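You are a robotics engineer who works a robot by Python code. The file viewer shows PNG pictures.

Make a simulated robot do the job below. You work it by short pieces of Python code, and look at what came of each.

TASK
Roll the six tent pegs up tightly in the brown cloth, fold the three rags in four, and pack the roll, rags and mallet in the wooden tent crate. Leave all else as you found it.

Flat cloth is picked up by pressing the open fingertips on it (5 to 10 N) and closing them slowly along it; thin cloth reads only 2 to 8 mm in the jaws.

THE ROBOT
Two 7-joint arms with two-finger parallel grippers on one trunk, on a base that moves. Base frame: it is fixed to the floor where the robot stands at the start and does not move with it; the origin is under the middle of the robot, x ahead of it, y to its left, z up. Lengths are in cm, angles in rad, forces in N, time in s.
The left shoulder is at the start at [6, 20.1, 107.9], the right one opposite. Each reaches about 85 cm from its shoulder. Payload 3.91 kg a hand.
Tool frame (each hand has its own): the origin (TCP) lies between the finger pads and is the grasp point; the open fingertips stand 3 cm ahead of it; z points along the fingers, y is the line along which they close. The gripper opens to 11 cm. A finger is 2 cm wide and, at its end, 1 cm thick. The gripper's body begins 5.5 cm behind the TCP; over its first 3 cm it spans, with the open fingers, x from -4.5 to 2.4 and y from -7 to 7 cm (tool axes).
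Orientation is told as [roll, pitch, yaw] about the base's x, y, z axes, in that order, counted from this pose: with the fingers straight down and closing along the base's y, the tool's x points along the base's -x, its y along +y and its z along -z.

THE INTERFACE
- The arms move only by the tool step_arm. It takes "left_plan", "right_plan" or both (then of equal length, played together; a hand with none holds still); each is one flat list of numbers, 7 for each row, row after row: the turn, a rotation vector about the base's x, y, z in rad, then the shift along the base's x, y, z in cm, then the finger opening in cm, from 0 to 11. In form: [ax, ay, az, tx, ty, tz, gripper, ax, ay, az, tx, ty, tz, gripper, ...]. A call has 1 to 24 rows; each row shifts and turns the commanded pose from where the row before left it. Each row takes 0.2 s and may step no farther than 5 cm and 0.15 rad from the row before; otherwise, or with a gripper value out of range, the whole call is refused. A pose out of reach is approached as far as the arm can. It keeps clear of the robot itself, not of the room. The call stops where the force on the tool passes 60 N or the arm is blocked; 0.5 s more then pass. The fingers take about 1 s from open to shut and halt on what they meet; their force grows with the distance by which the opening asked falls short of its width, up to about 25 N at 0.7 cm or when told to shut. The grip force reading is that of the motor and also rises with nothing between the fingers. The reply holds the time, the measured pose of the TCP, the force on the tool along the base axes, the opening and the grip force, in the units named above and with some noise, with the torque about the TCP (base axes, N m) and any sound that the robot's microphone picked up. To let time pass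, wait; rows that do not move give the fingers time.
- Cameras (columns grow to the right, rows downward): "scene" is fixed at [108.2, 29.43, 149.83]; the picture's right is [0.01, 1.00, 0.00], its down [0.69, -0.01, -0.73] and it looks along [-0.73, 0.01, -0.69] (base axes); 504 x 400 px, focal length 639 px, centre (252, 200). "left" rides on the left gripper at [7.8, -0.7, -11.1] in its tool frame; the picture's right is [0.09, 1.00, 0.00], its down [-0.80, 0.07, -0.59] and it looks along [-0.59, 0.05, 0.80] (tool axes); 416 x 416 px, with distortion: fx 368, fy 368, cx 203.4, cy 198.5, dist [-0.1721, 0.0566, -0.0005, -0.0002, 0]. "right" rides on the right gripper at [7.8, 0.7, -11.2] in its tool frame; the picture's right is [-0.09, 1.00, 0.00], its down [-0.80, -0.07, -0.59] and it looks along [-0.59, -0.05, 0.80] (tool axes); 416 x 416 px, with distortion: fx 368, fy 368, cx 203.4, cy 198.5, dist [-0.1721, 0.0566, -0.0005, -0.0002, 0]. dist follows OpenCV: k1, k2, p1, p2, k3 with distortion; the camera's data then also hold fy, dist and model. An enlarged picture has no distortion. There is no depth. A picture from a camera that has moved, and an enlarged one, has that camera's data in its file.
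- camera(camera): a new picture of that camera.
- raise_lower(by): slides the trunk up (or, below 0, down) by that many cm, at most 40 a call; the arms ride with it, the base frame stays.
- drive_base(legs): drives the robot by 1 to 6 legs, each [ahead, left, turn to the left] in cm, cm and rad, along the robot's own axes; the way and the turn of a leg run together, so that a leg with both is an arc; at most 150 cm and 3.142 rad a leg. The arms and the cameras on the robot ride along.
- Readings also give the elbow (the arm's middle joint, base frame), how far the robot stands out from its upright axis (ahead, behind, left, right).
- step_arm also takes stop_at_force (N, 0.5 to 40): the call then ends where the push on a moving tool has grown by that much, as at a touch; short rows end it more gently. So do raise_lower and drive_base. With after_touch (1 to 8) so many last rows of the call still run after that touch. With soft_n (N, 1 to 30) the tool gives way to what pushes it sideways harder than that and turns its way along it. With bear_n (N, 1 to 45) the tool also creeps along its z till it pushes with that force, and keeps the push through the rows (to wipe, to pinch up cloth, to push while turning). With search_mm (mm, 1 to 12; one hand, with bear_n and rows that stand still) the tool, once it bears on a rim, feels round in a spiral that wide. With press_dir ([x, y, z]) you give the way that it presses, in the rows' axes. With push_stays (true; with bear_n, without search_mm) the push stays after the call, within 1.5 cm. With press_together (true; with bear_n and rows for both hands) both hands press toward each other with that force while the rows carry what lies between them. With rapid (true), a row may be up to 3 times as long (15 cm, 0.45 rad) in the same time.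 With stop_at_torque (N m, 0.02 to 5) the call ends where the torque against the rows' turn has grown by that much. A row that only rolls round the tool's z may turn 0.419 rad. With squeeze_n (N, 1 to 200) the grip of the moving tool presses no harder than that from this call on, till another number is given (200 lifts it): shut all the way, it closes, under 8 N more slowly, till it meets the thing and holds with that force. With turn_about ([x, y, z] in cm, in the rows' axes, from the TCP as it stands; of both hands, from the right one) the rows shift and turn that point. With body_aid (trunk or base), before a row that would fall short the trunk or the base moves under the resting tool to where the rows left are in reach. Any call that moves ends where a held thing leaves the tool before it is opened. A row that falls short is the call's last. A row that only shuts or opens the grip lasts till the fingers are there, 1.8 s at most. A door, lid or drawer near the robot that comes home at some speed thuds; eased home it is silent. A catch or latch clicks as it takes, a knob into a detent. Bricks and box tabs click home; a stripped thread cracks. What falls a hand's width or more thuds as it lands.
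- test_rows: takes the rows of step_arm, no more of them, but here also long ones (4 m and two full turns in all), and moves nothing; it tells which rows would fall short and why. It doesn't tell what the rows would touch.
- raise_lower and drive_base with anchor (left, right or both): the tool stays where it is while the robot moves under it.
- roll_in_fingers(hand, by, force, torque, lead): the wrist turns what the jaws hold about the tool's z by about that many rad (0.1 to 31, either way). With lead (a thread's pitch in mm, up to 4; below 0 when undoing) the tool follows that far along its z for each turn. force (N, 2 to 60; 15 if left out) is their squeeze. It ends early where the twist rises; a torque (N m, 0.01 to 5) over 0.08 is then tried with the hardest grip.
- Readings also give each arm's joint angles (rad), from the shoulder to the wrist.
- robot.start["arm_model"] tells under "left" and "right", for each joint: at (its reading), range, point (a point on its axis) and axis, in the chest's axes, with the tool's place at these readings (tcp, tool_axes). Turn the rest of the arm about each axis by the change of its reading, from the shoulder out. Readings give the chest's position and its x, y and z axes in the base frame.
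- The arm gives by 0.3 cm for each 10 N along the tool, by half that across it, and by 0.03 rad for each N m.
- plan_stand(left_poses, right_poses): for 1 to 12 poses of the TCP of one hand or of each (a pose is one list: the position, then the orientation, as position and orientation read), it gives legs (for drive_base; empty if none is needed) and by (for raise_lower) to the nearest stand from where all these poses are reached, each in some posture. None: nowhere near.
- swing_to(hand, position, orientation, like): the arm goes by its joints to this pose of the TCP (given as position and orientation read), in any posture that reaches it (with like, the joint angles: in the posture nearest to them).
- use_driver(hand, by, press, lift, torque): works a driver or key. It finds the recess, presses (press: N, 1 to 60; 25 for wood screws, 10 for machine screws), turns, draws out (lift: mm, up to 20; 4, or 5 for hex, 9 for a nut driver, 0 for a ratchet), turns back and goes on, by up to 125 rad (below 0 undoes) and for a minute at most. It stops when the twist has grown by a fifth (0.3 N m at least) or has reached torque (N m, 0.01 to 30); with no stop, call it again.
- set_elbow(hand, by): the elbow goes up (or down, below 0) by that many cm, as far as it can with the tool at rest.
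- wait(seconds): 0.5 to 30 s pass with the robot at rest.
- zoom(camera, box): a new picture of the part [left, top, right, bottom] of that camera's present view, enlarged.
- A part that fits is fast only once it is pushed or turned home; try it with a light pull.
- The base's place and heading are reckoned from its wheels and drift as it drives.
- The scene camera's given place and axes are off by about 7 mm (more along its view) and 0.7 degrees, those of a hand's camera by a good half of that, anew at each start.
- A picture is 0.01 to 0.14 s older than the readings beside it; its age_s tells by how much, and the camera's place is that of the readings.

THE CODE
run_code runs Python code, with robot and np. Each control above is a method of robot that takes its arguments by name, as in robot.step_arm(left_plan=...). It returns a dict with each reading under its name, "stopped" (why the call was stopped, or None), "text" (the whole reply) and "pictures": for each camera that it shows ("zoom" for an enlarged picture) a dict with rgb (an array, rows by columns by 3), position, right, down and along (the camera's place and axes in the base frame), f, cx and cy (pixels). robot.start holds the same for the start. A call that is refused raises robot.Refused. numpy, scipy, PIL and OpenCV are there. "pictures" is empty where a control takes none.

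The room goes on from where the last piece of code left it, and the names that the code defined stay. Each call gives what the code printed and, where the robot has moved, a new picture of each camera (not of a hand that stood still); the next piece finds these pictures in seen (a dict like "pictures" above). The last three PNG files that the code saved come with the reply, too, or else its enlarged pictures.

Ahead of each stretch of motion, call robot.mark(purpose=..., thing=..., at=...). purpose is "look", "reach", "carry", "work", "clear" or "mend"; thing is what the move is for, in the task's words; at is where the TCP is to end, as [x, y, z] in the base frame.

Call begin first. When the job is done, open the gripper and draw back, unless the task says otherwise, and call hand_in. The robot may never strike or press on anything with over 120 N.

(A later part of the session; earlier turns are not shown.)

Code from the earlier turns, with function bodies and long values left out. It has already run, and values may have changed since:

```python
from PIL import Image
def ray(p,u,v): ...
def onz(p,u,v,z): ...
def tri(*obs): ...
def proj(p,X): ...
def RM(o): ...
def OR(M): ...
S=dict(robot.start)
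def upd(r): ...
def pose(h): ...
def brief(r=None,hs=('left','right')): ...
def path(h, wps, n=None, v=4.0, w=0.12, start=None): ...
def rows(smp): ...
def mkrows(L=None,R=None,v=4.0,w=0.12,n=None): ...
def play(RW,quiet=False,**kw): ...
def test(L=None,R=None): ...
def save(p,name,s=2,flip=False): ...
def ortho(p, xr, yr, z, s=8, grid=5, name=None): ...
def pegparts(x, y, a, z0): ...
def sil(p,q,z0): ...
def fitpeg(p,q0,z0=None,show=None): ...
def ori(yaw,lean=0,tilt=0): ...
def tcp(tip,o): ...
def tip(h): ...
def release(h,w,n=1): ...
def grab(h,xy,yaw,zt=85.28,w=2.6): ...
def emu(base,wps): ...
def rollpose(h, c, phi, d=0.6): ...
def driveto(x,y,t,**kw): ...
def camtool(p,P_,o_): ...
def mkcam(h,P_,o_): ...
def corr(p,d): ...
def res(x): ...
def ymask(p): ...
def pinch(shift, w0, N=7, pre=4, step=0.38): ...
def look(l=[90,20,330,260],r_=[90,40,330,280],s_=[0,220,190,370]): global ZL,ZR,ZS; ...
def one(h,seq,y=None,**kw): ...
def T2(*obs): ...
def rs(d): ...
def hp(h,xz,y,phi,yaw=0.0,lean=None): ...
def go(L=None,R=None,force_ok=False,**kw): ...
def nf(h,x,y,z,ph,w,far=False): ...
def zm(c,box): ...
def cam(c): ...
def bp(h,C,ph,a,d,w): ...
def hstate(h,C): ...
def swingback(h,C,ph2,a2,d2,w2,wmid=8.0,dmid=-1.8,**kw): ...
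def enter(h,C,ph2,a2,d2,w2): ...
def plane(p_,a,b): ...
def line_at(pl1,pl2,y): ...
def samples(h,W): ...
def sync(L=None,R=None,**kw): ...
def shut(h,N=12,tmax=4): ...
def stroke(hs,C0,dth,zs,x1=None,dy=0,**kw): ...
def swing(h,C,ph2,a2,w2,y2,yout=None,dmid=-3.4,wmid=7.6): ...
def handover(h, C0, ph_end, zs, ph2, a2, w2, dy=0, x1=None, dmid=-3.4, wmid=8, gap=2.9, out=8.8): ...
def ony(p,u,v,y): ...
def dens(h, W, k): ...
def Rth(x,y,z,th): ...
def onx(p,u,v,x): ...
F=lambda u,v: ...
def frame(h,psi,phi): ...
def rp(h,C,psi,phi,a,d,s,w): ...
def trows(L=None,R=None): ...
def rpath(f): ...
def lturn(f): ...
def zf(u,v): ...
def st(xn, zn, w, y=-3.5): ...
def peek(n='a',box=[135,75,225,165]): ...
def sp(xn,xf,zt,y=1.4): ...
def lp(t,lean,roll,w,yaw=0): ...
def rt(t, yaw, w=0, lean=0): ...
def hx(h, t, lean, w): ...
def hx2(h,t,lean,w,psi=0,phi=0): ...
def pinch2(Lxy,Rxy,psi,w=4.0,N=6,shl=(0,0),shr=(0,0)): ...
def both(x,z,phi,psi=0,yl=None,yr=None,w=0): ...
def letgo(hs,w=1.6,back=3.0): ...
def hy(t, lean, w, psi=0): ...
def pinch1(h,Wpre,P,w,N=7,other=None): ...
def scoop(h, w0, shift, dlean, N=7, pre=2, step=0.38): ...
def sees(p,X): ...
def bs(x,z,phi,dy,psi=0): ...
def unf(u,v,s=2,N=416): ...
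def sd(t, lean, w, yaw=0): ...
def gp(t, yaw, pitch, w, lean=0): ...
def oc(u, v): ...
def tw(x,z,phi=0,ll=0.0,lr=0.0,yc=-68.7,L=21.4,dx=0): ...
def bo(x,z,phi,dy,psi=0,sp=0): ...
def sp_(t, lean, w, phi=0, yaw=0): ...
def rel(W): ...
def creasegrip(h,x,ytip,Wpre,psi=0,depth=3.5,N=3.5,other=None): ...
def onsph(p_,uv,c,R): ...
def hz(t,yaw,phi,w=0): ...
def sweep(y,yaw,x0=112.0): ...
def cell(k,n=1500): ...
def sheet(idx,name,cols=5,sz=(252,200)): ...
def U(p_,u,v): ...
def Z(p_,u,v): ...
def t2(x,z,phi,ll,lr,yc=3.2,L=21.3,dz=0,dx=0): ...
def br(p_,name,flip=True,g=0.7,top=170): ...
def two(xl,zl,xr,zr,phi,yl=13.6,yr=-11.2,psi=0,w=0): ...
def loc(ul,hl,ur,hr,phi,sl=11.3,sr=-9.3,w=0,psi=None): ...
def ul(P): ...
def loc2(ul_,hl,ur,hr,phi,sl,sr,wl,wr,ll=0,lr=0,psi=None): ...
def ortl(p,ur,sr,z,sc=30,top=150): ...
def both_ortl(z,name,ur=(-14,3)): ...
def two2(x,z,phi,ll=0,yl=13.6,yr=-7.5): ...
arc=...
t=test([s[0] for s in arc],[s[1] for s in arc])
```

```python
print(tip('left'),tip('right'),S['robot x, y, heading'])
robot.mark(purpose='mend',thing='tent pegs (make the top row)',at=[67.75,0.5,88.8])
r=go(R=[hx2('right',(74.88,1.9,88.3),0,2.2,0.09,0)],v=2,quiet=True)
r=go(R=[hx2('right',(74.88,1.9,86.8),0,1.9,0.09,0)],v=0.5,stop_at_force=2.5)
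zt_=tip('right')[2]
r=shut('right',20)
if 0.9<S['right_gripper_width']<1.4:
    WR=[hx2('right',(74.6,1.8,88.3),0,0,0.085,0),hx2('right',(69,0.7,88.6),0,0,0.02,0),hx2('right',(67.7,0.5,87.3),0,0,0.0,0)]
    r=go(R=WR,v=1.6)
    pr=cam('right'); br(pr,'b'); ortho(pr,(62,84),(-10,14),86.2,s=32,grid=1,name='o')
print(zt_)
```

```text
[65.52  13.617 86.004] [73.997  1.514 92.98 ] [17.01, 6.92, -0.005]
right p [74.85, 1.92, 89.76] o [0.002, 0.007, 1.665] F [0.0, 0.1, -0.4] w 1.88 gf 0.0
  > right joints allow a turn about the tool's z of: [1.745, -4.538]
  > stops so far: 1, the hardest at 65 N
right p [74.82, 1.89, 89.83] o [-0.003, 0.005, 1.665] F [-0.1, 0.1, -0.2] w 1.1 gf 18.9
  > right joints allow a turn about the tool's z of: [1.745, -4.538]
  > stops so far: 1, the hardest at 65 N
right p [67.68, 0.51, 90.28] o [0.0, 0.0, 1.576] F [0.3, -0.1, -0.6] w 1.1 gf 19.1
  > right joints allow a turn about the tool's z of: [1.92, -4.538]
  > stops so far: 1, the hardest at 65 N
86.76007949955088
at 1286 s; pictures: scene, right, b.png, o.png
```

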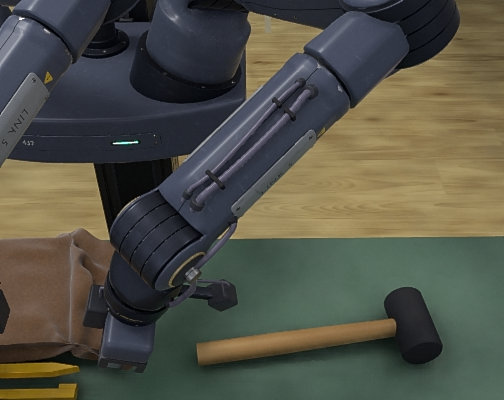

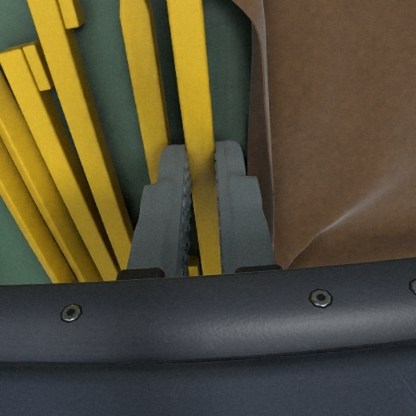

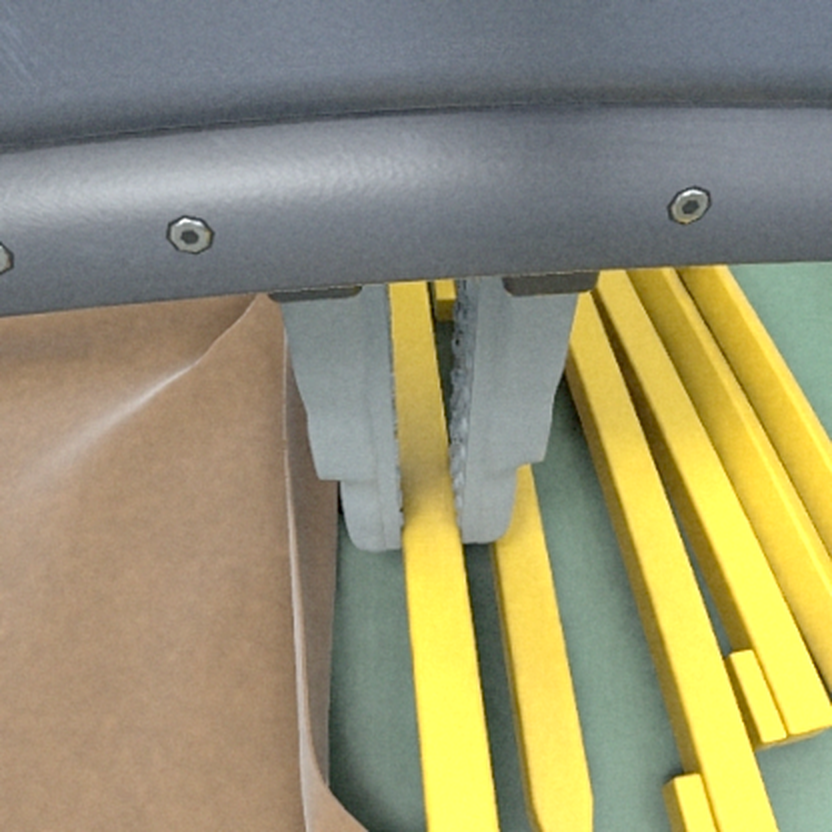

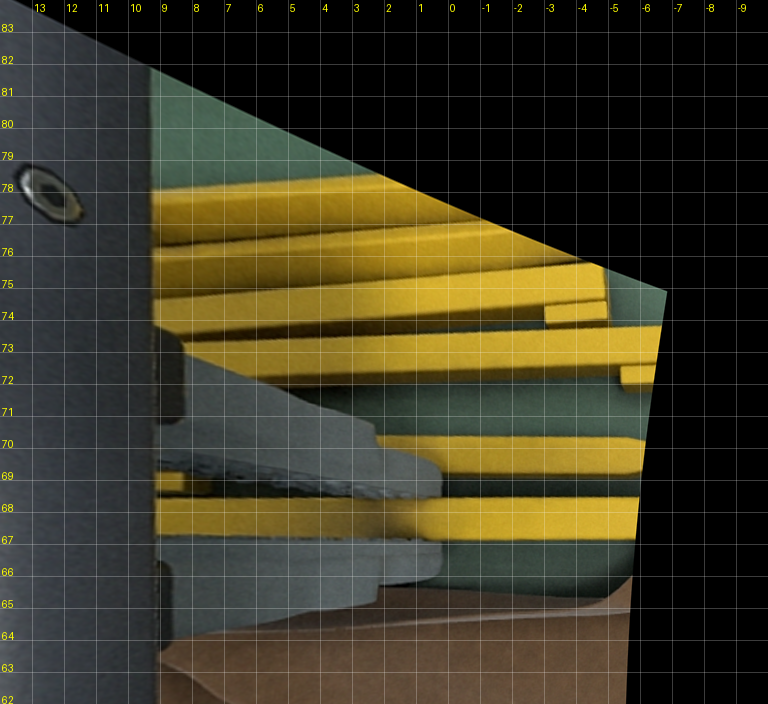

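```python
r=go(R=[hx2('right',(67.55,0.5,86.4),0,0,0,0),hx2('right',(67.55,0.5,85.62),0,0,0,0)],v=0.5,stop_at_force=3,quiet=True)
r=play({'right':[[0,0,0,-0.05,0,0,1.6],[0,0,0,0,0,0,1.6],[0,0,0,0,0,0.7,1.6],[0,0,0,0,0,0.8,1.6]]},squeeze_n=200,quiet=True)
r=go(R=[hx2('right',(71.8,1.9,87.2),0,1.6,0.04,0.15)],v=1.8,quiet=True)
r=go(R=[hx2('right',(71.8,1.9,86.15),0,1.6,0.04,0.15)],v=0.3,stop_at_force=2.5)
t0=tip('right');print(t0)
if r['stopped'] and t0[2]>86.2:
    r=play({'right':[[0,0,0,0,0,-0.13,1.6]]+[[0,0,0,-0.38,-0.19,0,1.6]]*4})
    r=play({'right':[[0,0,0,0,0,0.8,1.6],[0,0,0,0.5,-0.5,1.2,1.0]]},quiet=True)
robot.mark(purpose='mend',thing='tent pegs (level the ends of the bottom row)',at=[78.8,-6,88.4])
r=go(R=[hx2('right',(75,-5,90),0,0,0.06,0.07),hx2('right',(78.9,-9.2,88.5),0,0,0.08,0)],v=2.2)
pr=cam('right'); br(pr,'b'); ortho(pr,(62,84),(-12,12),86.2,s=32,grid=1,name='o')
```

```text
right p [72.24, 1.92, 89.41] o [0.147, -0.002, 1.609] F [0.0, 0.0, -0.5] w 1.62 gf 0.0
STOPPED: stopped in row 4 (right hand): the force on the tool changed by as much as was asked; the commanded pose now lies on the row's line, as far along as the tool got
  > right joints allow a turn about the tool's z of: [1.745, -4.538]
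  > stops so far: 1, the hardest at 65 N
  > stopped in row 4 (right hand): the force on the tool changed by as much as was asked; the commanded pose now lies on the row's line, as far along as the tool got
[71.801  1.909 86.442]
right p [70.76, 1.22, 89.39] o [0.141, -0.004, 1.609] F [0.6, 0.1, 3.2] w 1.59 gf 0.0
  > right joints allow a turn about the tool's z of: [1.745, -4.538]
  > stops so far: 1, the hardest at 65 N
right p [78.93, -9.27, 91.49] o [0.005, -0.002, 1.649] F [0.3, 0.2, -0.2] w 0.0 gf 19.3
  > right joints allow a turn about the tool's z of: [1.92, -4.363]
  > stops so far: 1, the hardest at 65 N
at 1296 s; pictures: scene, right, b.png, o.png
```

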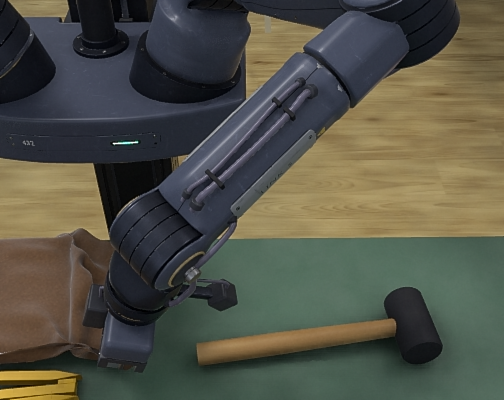

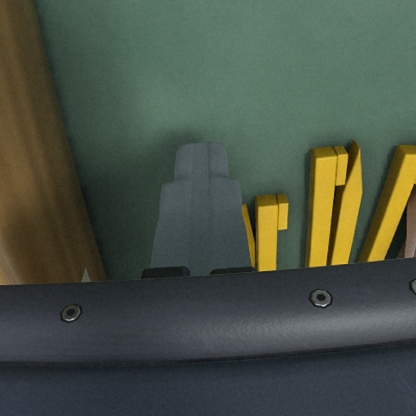

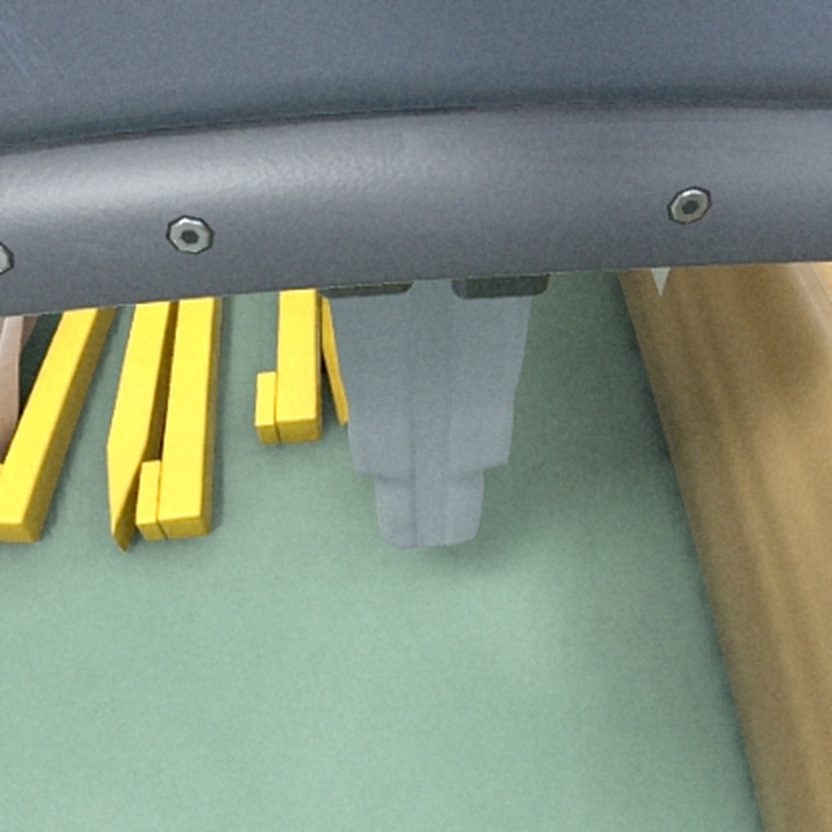

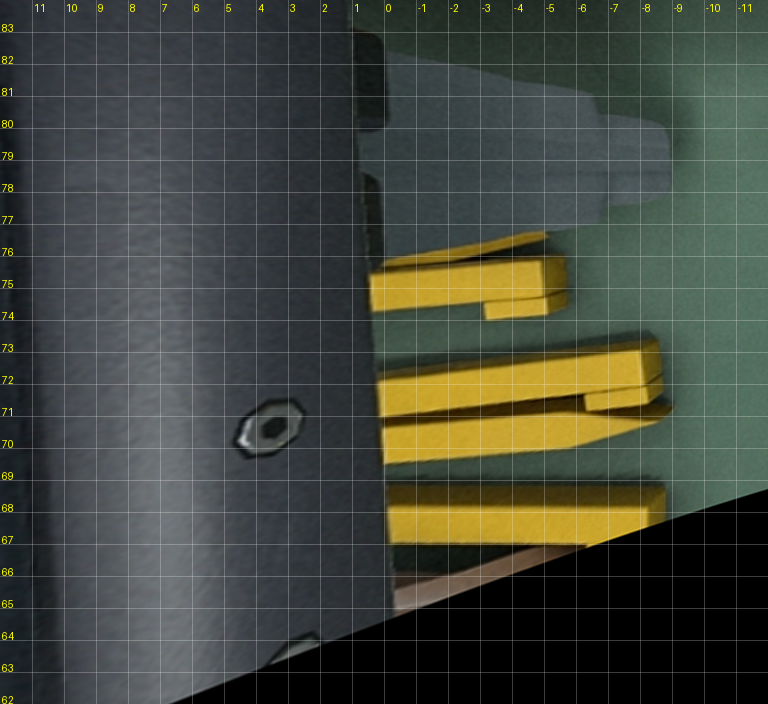

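```python
r=go(R=[hx2('right',(78.95,-9.0,85.45),0,0,0.08,0)],v=1.2,quiet=True)
r=go(R=[hx2('right',(78.7,-5.75,85.45),0,0,0.08,0)],v=0.55)
r=go(R=[hx2('right',(78.6,-6.1,87.8),0,0.5,0.08,0),hx2('right',(77,1,89.2),0,5.6,0.085,0),hx2('right',(76.2,4.2,88),0,5.8,0.085,0)],v=1.8,quiet=True)
pr=cam('right'); br(pr,'b'); ortho(pr,(64,84),(-6,16),86.2,s=36,grid=1,name='o');pl=cam('left');br(pl,'a')
```

```text
right p [78.68, -5.71, 88.46] o [-0.002, 0.002, 1.651] F [0.0, -0.1, -0.1] w 0.0 gf 19.6
  > right joints allow a turn about the tool's z of: [1.92, -4.363]
  > stops so far: 1, the hardest at 65 N
at 1301 s; pictures: scene, right, b.png, o.png, a.png
```

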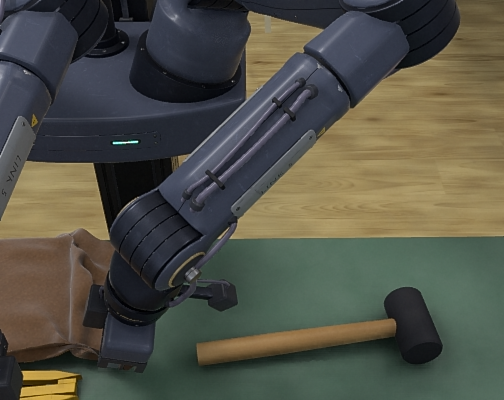

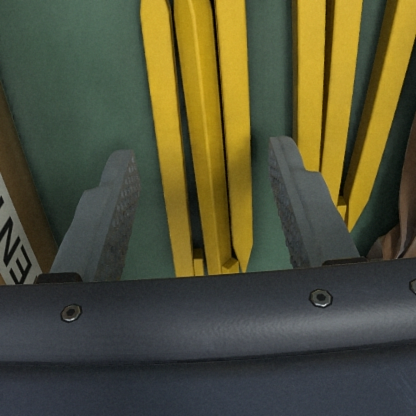

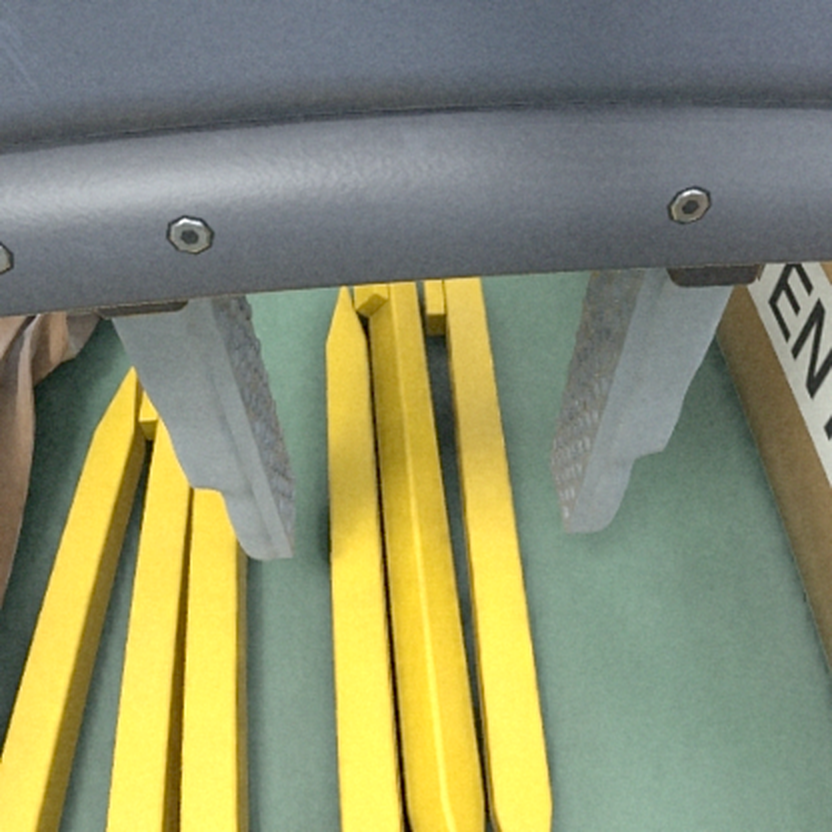

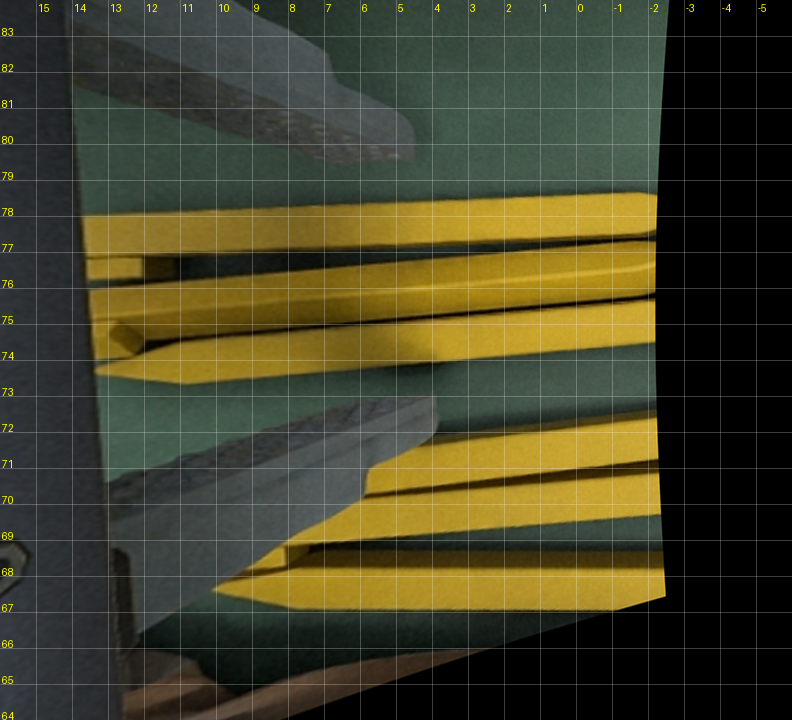

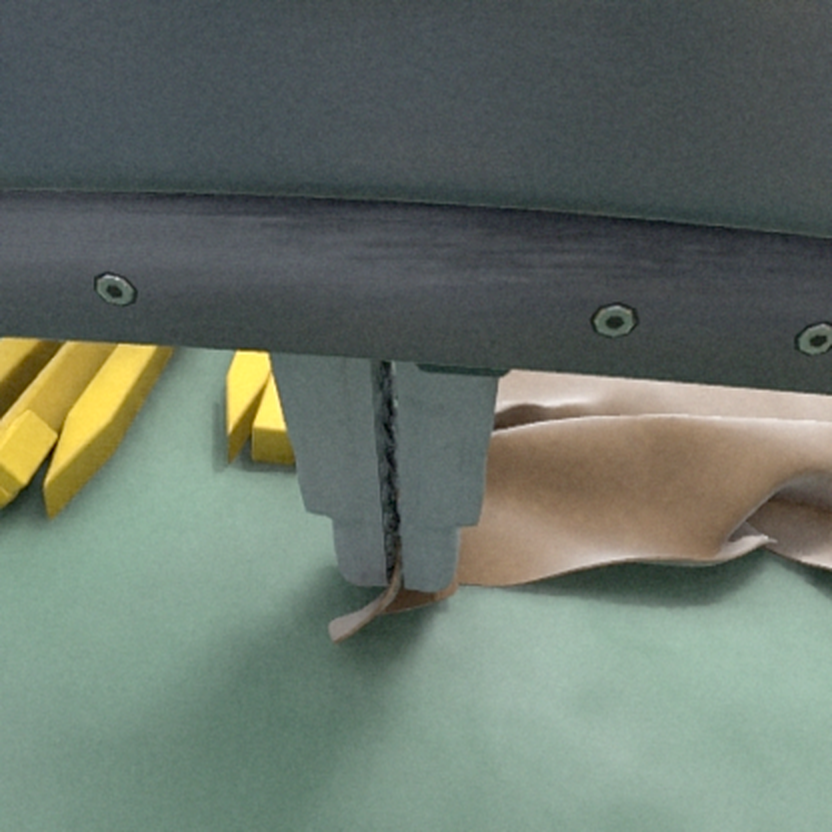

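```python
robot.mark(purpose='mend',thing='tent pegs (close up the bottom row)',at=[76.2,4.4,88.3])
r=go(R=[hx2('right',(76.25,4.4,85.3),0,5.6,0.07,0)],v=0.9,stop_at_force=4,quiet=True)
r=play({'right':[[0,0,0,0,0,0,w] for w in (5.0,4.5,4.0,3.5,0)]},squeeze_n=12,quiet=True)
r=upd(robot.wait(seconds=0.5));brief(r,('right',))
pr=cam('right'); br(pr,'b');pl=cam('left');br(pl,'a')
```

```text
right p [76.24, 4.47, 88.38] o [0.0, 0.0, 1.646] F [0.4, -0.1, -0.7] w 3.83 gf 10.9
  > stops so far: 1, the hardest at 65 N
at 1313 s; pictures: scene, right, b.png, a.png
```

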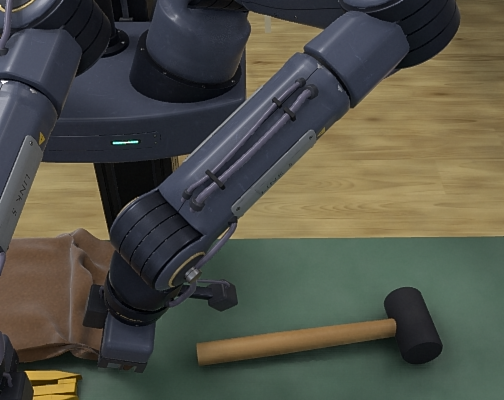

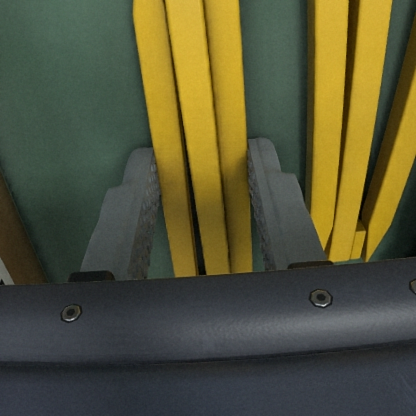

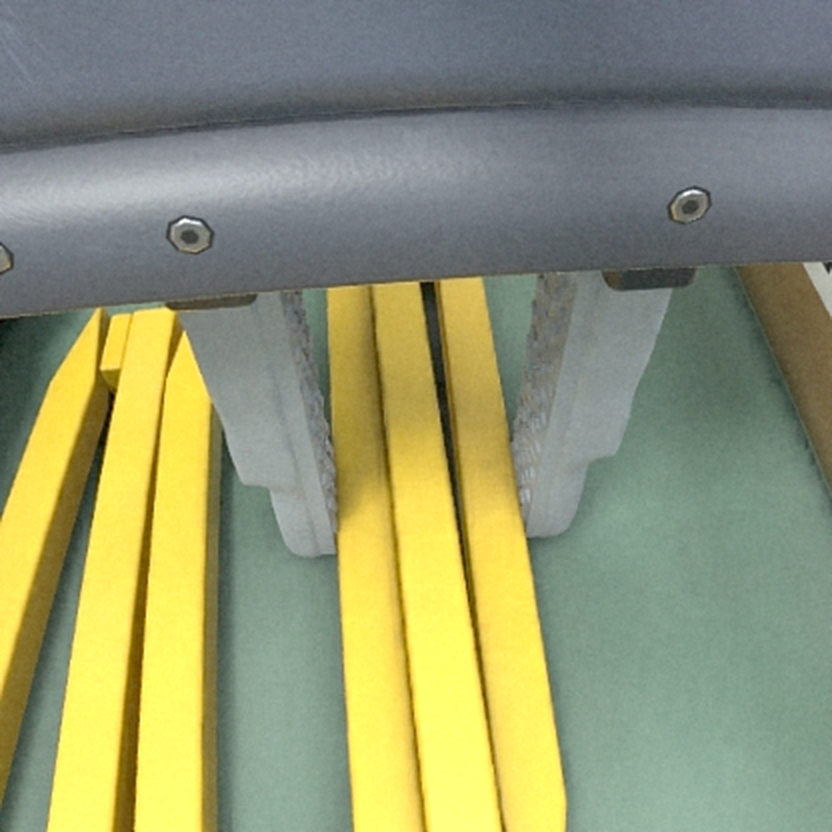

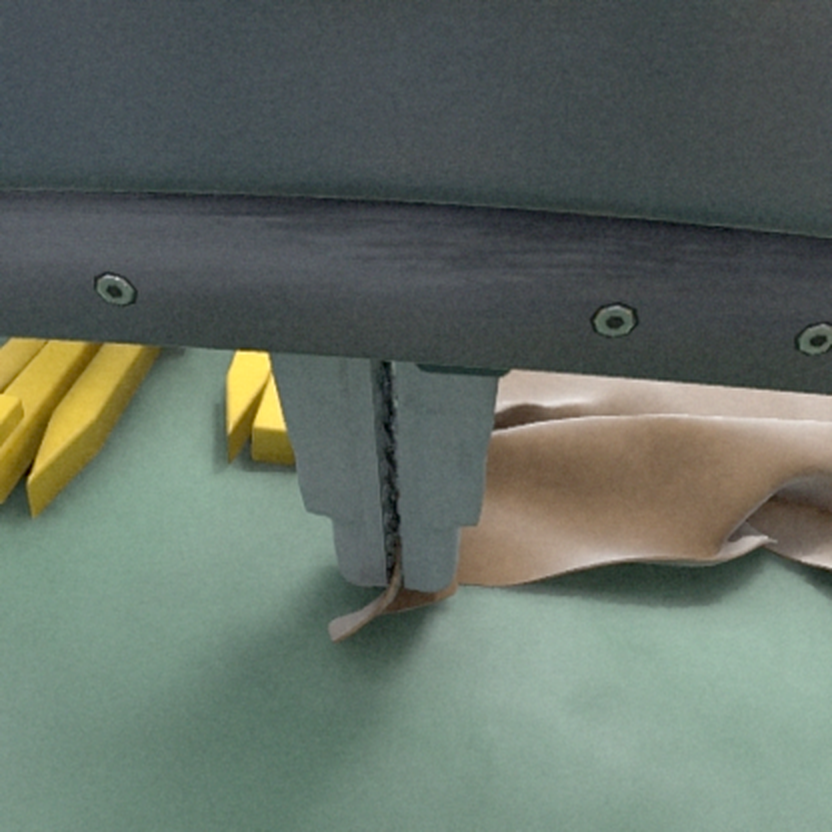

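```python
r=go(R=[hx2('right',(76.35,3,85.45),0,0,0.04,0),hx2('right',(76.5,1.25,85.35),0,0,0.0,0)],v=0.7,quiet=True)
r=play({'right':[[0,0,0,0,0,0,4.2],[0,0,0,0,0,0,4.2],[0,0,0,0,0,0,4.6],[0,0,0,0,0,0.8,4.6],[0,0,0,0,0,1.2,4.6]]},squeeze_n=200,quiet=True)
robot.mark(purpose='mend',thing='tent pegs (top row onto the bottom row)',at=[76.5,1.2,89.5])
r=go(R=[hx2('right',(73,1.2,88.3),0,5.4,0.03,0),hx2('right',(69.65,1.2,87.6),0,5.7,0.06,0)],v=1.8,quiet=True)
pr=cam('right'); br(pr,'b'); ortho(pr,(62,82),(-8,12),86.2,s=36,grid=1,name='o')
```

```text
at 1319 s; pictures: scene, right, b.png, o.png
```

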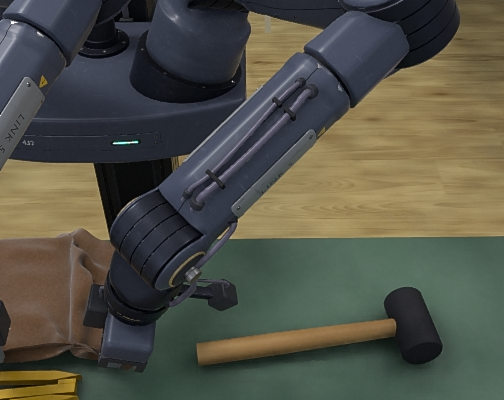

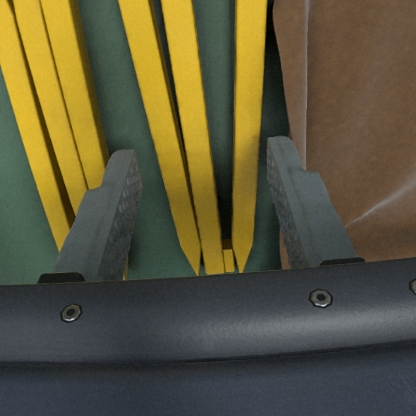

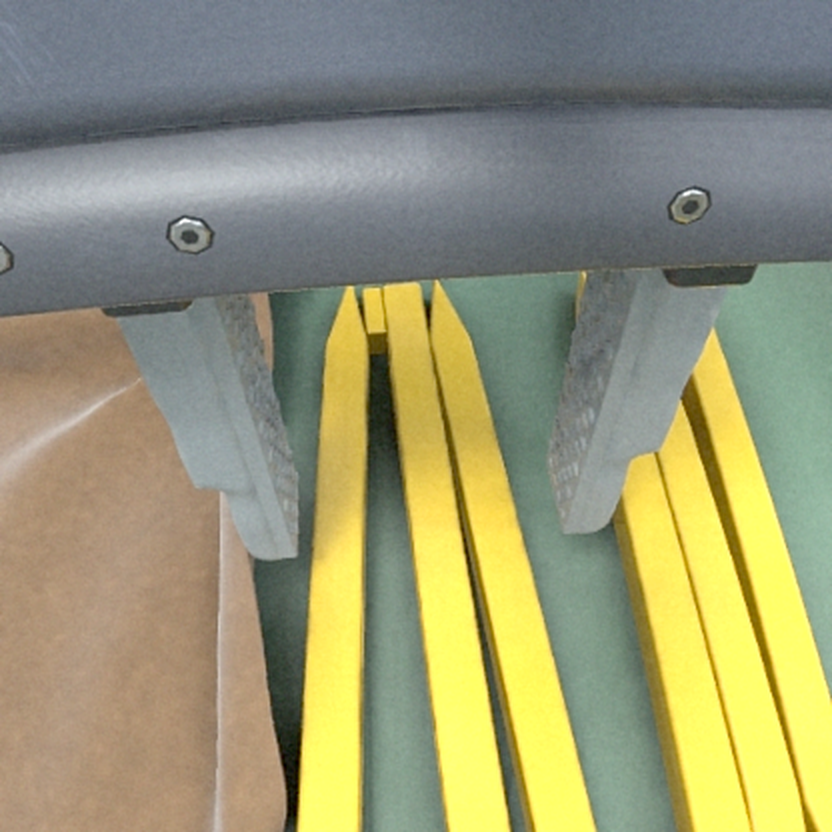

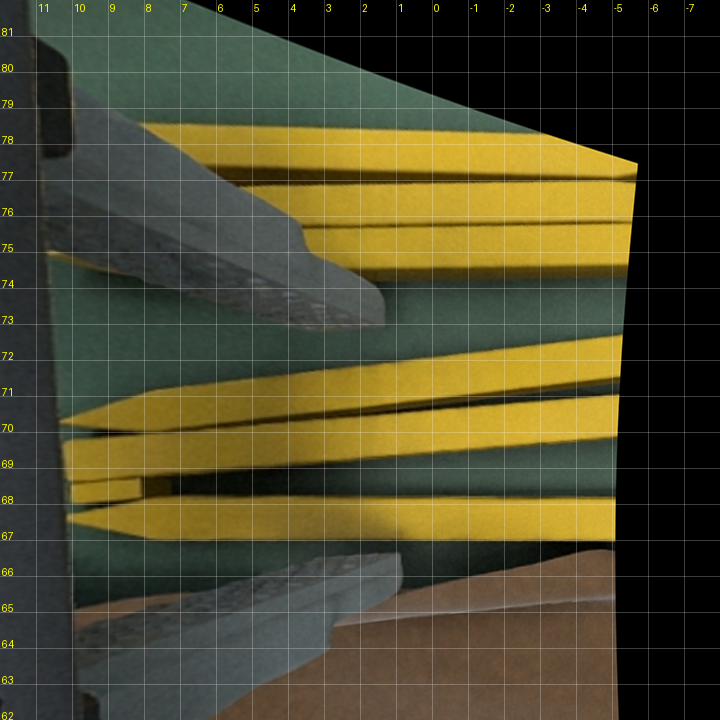

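```python
r=go(R=[hx2('right',(69.65,1.2,85.3),0,5.7,0.06,0)],v=0.9,stop_at_force=4,quiet=True)
r=play({'right':[[0,0,0,0.12,0,0,w] for w in (5.2,4.7,4.2,3.7,0)]},squeeze_n=16,quiet=True)
r=upd(robot.wait(seconds=0.5));brief(r,('right',))
if 3.4<S['right_gripper_width']<4.3:
    r=go(R=[hx2('right',(70.4,1.2,87.7),0,0,0.055,0)],v=0.8)
    if S['right_contact_force'][2]<-0.4:
        r=go(R=[hx2('right',(73.5,1.2,88.0),0,0,0.03,0),hx2('right',(76.5,1.2,87.6),0,0,0.0,0)],v=1.2)
pr=cam('right'); br(pr,'b'); ortho(pr,(68,84),(-8,12),87.4,s=36,grid=1,name='o')
```

```text
right p [70.23, 1.2, 88.28] o [0.007, 0.007, 1.634] F [-0.2, -0.1, -1.2] w 3.97 gf 14.9
  > stops so far: 1, the hardest at 65 N
right p [70.45, 1.15, 90.69] o [-0.002, 0.0, 1.623] F [0.1, -0.1, -1.0] w 3.97 gf 14.1
  > right joints allow a turn about the tool's z of: [1.92, -4.538]
  > stops so far: 1, the hardest at 65 N
right p [76.53, 1.22, 90.57] o [0.002, 0.0, 1.571] F [-0.1, 0.3, -1.3] w 3.97 gf 15.0
  > right joints allow a turn about the tool's z of: [1.745, -4.538]
  > stops so far: 1, the hardest at 65 N
at 1325 s; pictures: scene, right, b.png, o.png
```

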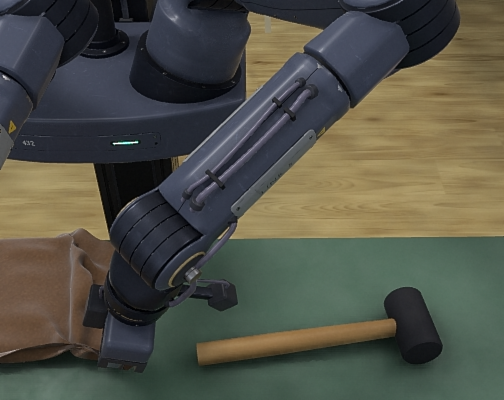

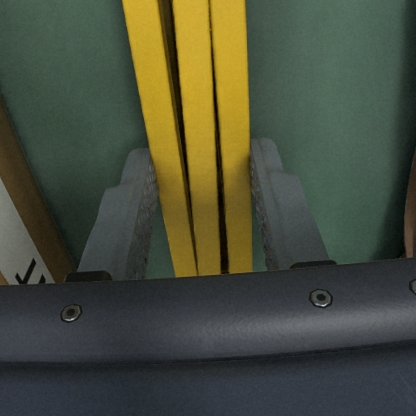

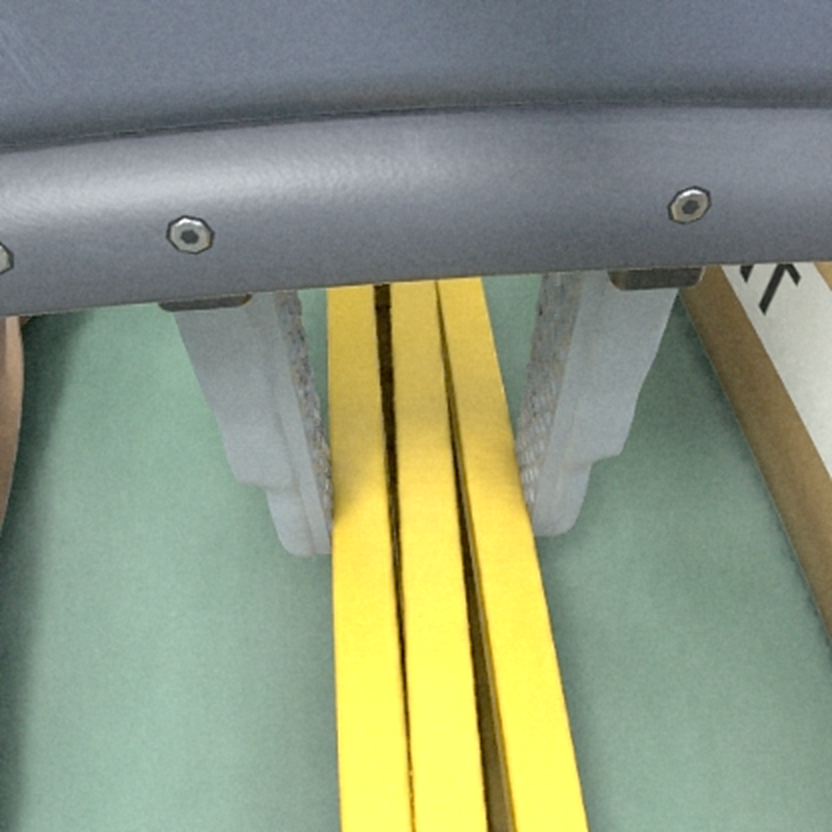

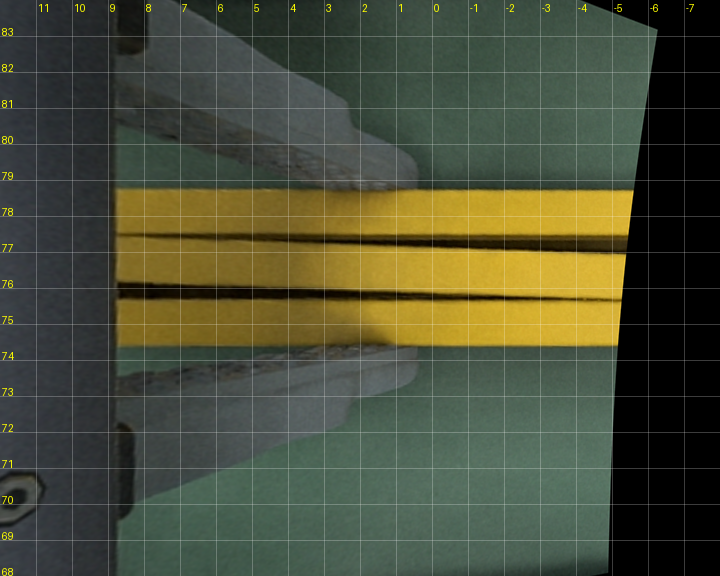

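```python
r=go(R=[hx2('right',(76.45,1.2,86.5),0,0,0,0)],v=0.2,stop_at_force=3.5)
print(tip('right'))
r=play({'right':[[0,0,0,0,0,0,4.1],[0,0,0,0,0,0,4.1],[0,0,0,0,0,0,4.1],[0,0,0,0,0,0,4.5],[0,0,0,0,0,0,4.5],[0,0,0,0,0,0.8,4.5]]},squeeze_n=200,quiet=True)
pr=cam('right'); br(pr,'a')
robot.mark(purpose='reach',thing='brown cloth (right corner)',at=[65,-9,94])
r=go(R=[hx2('right',(76.3,0.8,89.7),0,4.5,0,0),hx2('right',(71,-5,92),0,4.3,0,0),hx2('right',(65,-9,91.5),0,4.2,0,0)],v=2.2,quiet=True)
pr=cam('right'); br(pr,'b'); ortho(pr,(54,82),(-17,2),85.5,s=32,grid=1,name='o');PR7=pr
```

```text
right p [76.48, 1.23, 89.78] o [0.002, -0.005, 1.569] F [-0.1, -0.4, -0.8] w 3.97 gf 14.6
STOPPED: stopped in row 6 (right hand): the force on the tool changed by as much as was asked; the commanded pose now lies on the row's line, as far along as the tool got
  > right joints allow a turn about the tool's z of: [1.745, -4.538]
  > stops so far: 1, the hardest at 65 N
  > stopped in row 6 (right hand): the force on the tool changed by as much as was asked; the commanded pose now lies on the row's line, as far along as the tool got
[76.474  1.245 86.78 ]
at 1334 s; pictures: scene, right, a.png, b.png, o.png
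```

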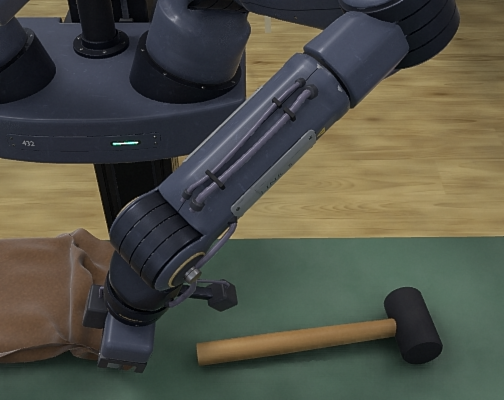

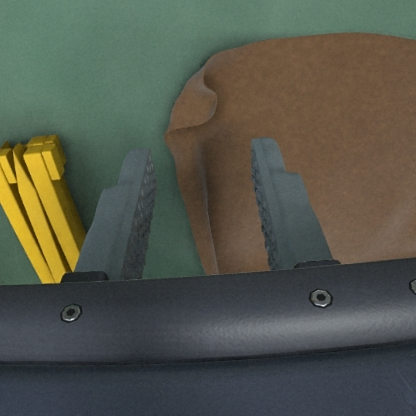

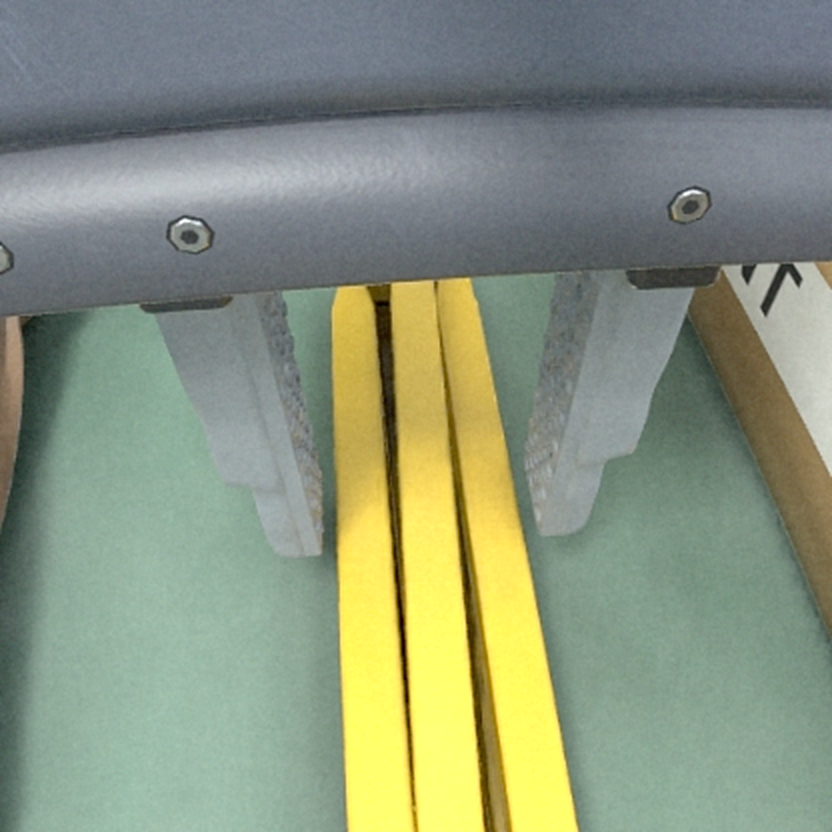

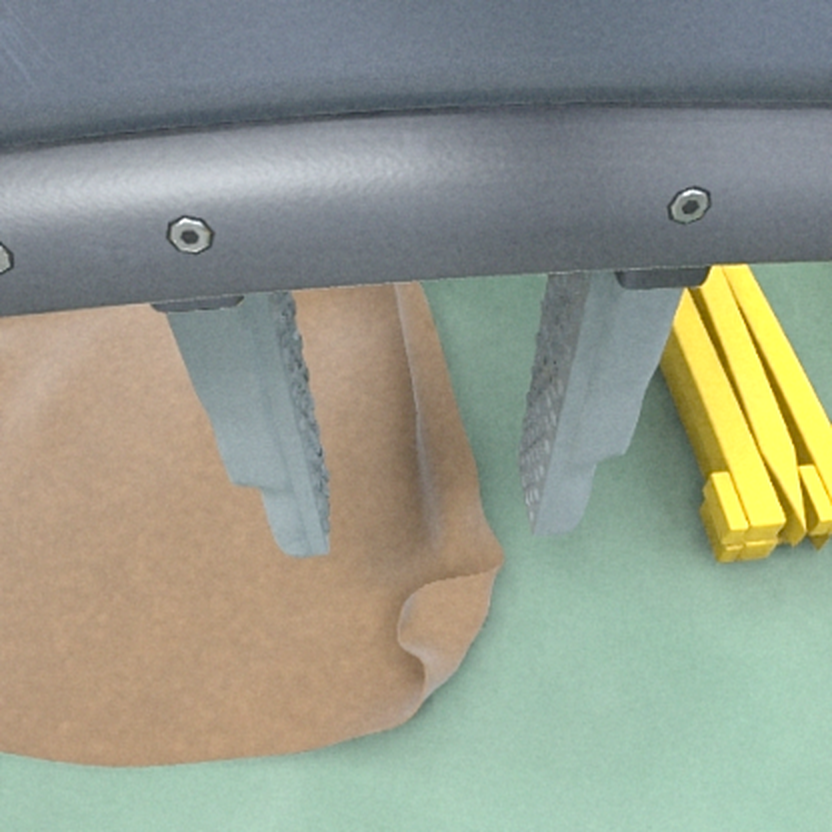

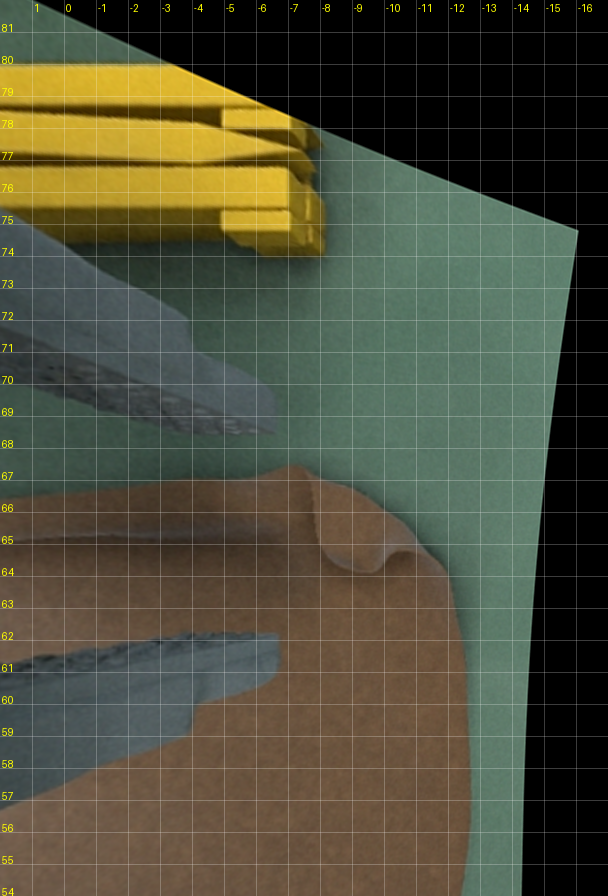

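```python
r=go(R=[hx2('right',(64.9,-9.5,87.5),0,3.4,0,0),hx2('right',(64.9,-9.5,85.45),0,3.4,0,0)],v=1.3,quiet=True,squeeze_n=200)
ws=[2.9,2.4,1.9,1.4,0.9,0.4,0,0,0]
r=play({'right':[[0,0,0,1.6/7 if 1<=i<=7 else 0,0,0,w] for i,w in enumerate(ws)]})
if S['right_grasp_force']<15: r=play({'right':[[0]*7]},squeeze_n=20)
z=zm('right',[100,40,310,250]);br(z,'b',top=130)
```

```text
right p [66.49, -9.45, 88.39] o [0.005, 0.0, 1.569] F [-0.4, 0.0, 0.5] w 0.23 gf 8.0
  > right joints allow a turn about the tool's z of: [2.094, -4.363]
  > stops so far: 1, the hardest at 65 N
right p [66.59, -9.38, 88.44] o [0.005, 0.0, 1.569] F [-0.2, -0.2, 0.0] w 0.2 gf 25.1
  > right joints allow a turn about the tool's z of: [2.094, -4.363]
  > stops so far: 1, the hardest at 65 N
at 1339 s; pictures: scene, right, b.png
```

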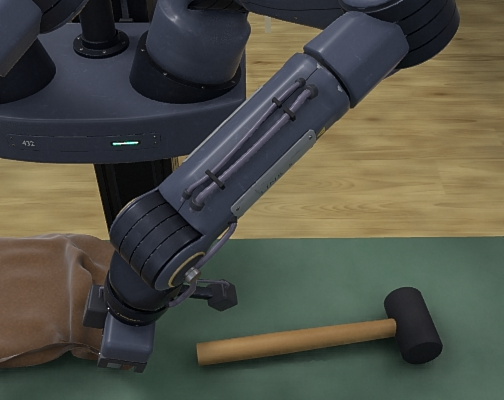

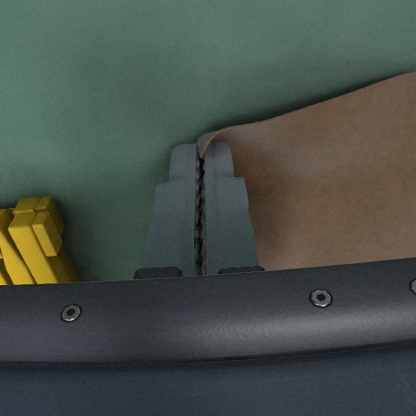

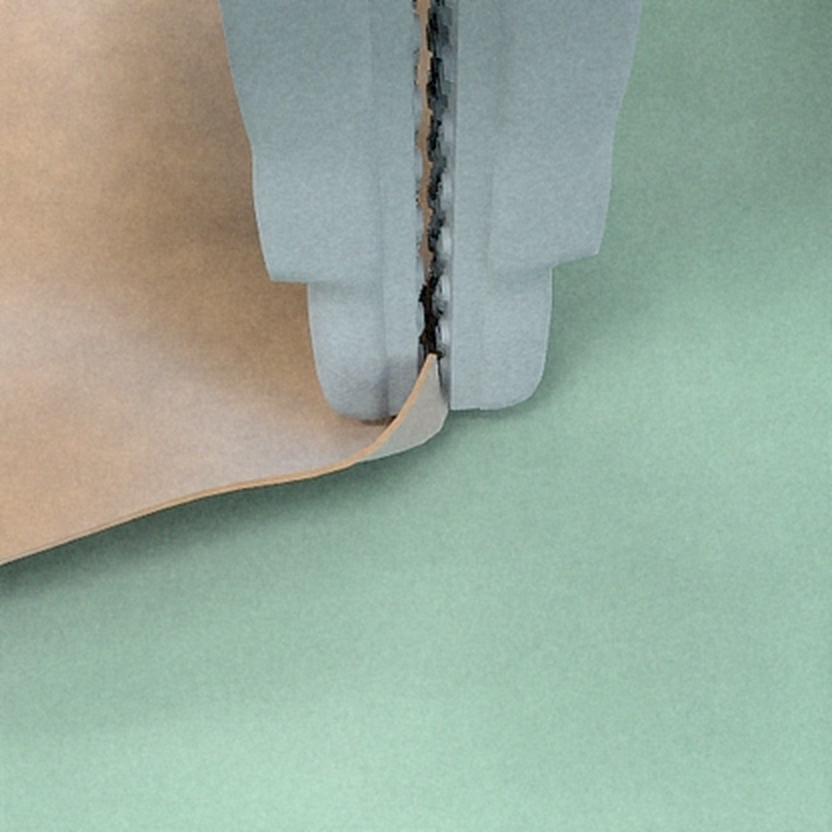

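```python
robot.mark(purpose='work',thing='brown cloth (over the tent pegs)',at=[80.5,13.4,89.8])
def two3(xl,xr,z,phi,ll,yl,yr):
    return hx2('left',(xl,yl,z),ll,0,0,phi),hx2('right',(xr,yr,z),0,0,0,phi)
arc=[two3(66.3,67,87.8,0.03,0.25,13.6,-9.6),two3(69,69.3,91,0,0.12,13.5,-10.0),two3(73,73.2,93.8,0,0.0,13.4,-10.3),two3(76.7,76.7,94.5,0.03,0,13.4,-10.4)]
end=[two3(79,79,92,0.07,0,13.4,-10.4),two3(80.2,80.2,88.5,0.1,0,13.4,-10.4),two3(80.3,80.3,86.8,0.1,0,13.4,-10.4)]
t=test([s[0] for s in arc+end],[s[1] for s in arc+end])
if 'every row is in reach' in t['text']:
    r=go([s[0] for s in arc],[s[1] for s in arc],v=1.3,w=0.07,squeeze_n=200)
    pr=cam('right'); pl=cam('left'); br(pl,'a');br(pr,'b');z=zm('scene',[0,200,252,400]); save(z,'c')
```

```text
every row is in reach
left p [76.78, 13.34, 97.54] o [-0.031, -0.002, -1.569] F [0.4, 0.6, -0.2] w 0.17 gf 24.6
right p [76.77, -10.48, 97.45] o [0.023, 0.004, 1.571] F [0.3, -0.1, -0.2] w 0.2 gf 25.1
  > left joints allow a turn about the tool's z of: [2.094, -4.538]
  > right joints allow a turn about the tool's z of: [1.92, -4.363]
  > stops so far: 1, the hardest at 65 N
at 1342 s; pictures: scene, right, left, a.png, b.png, c.png
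```

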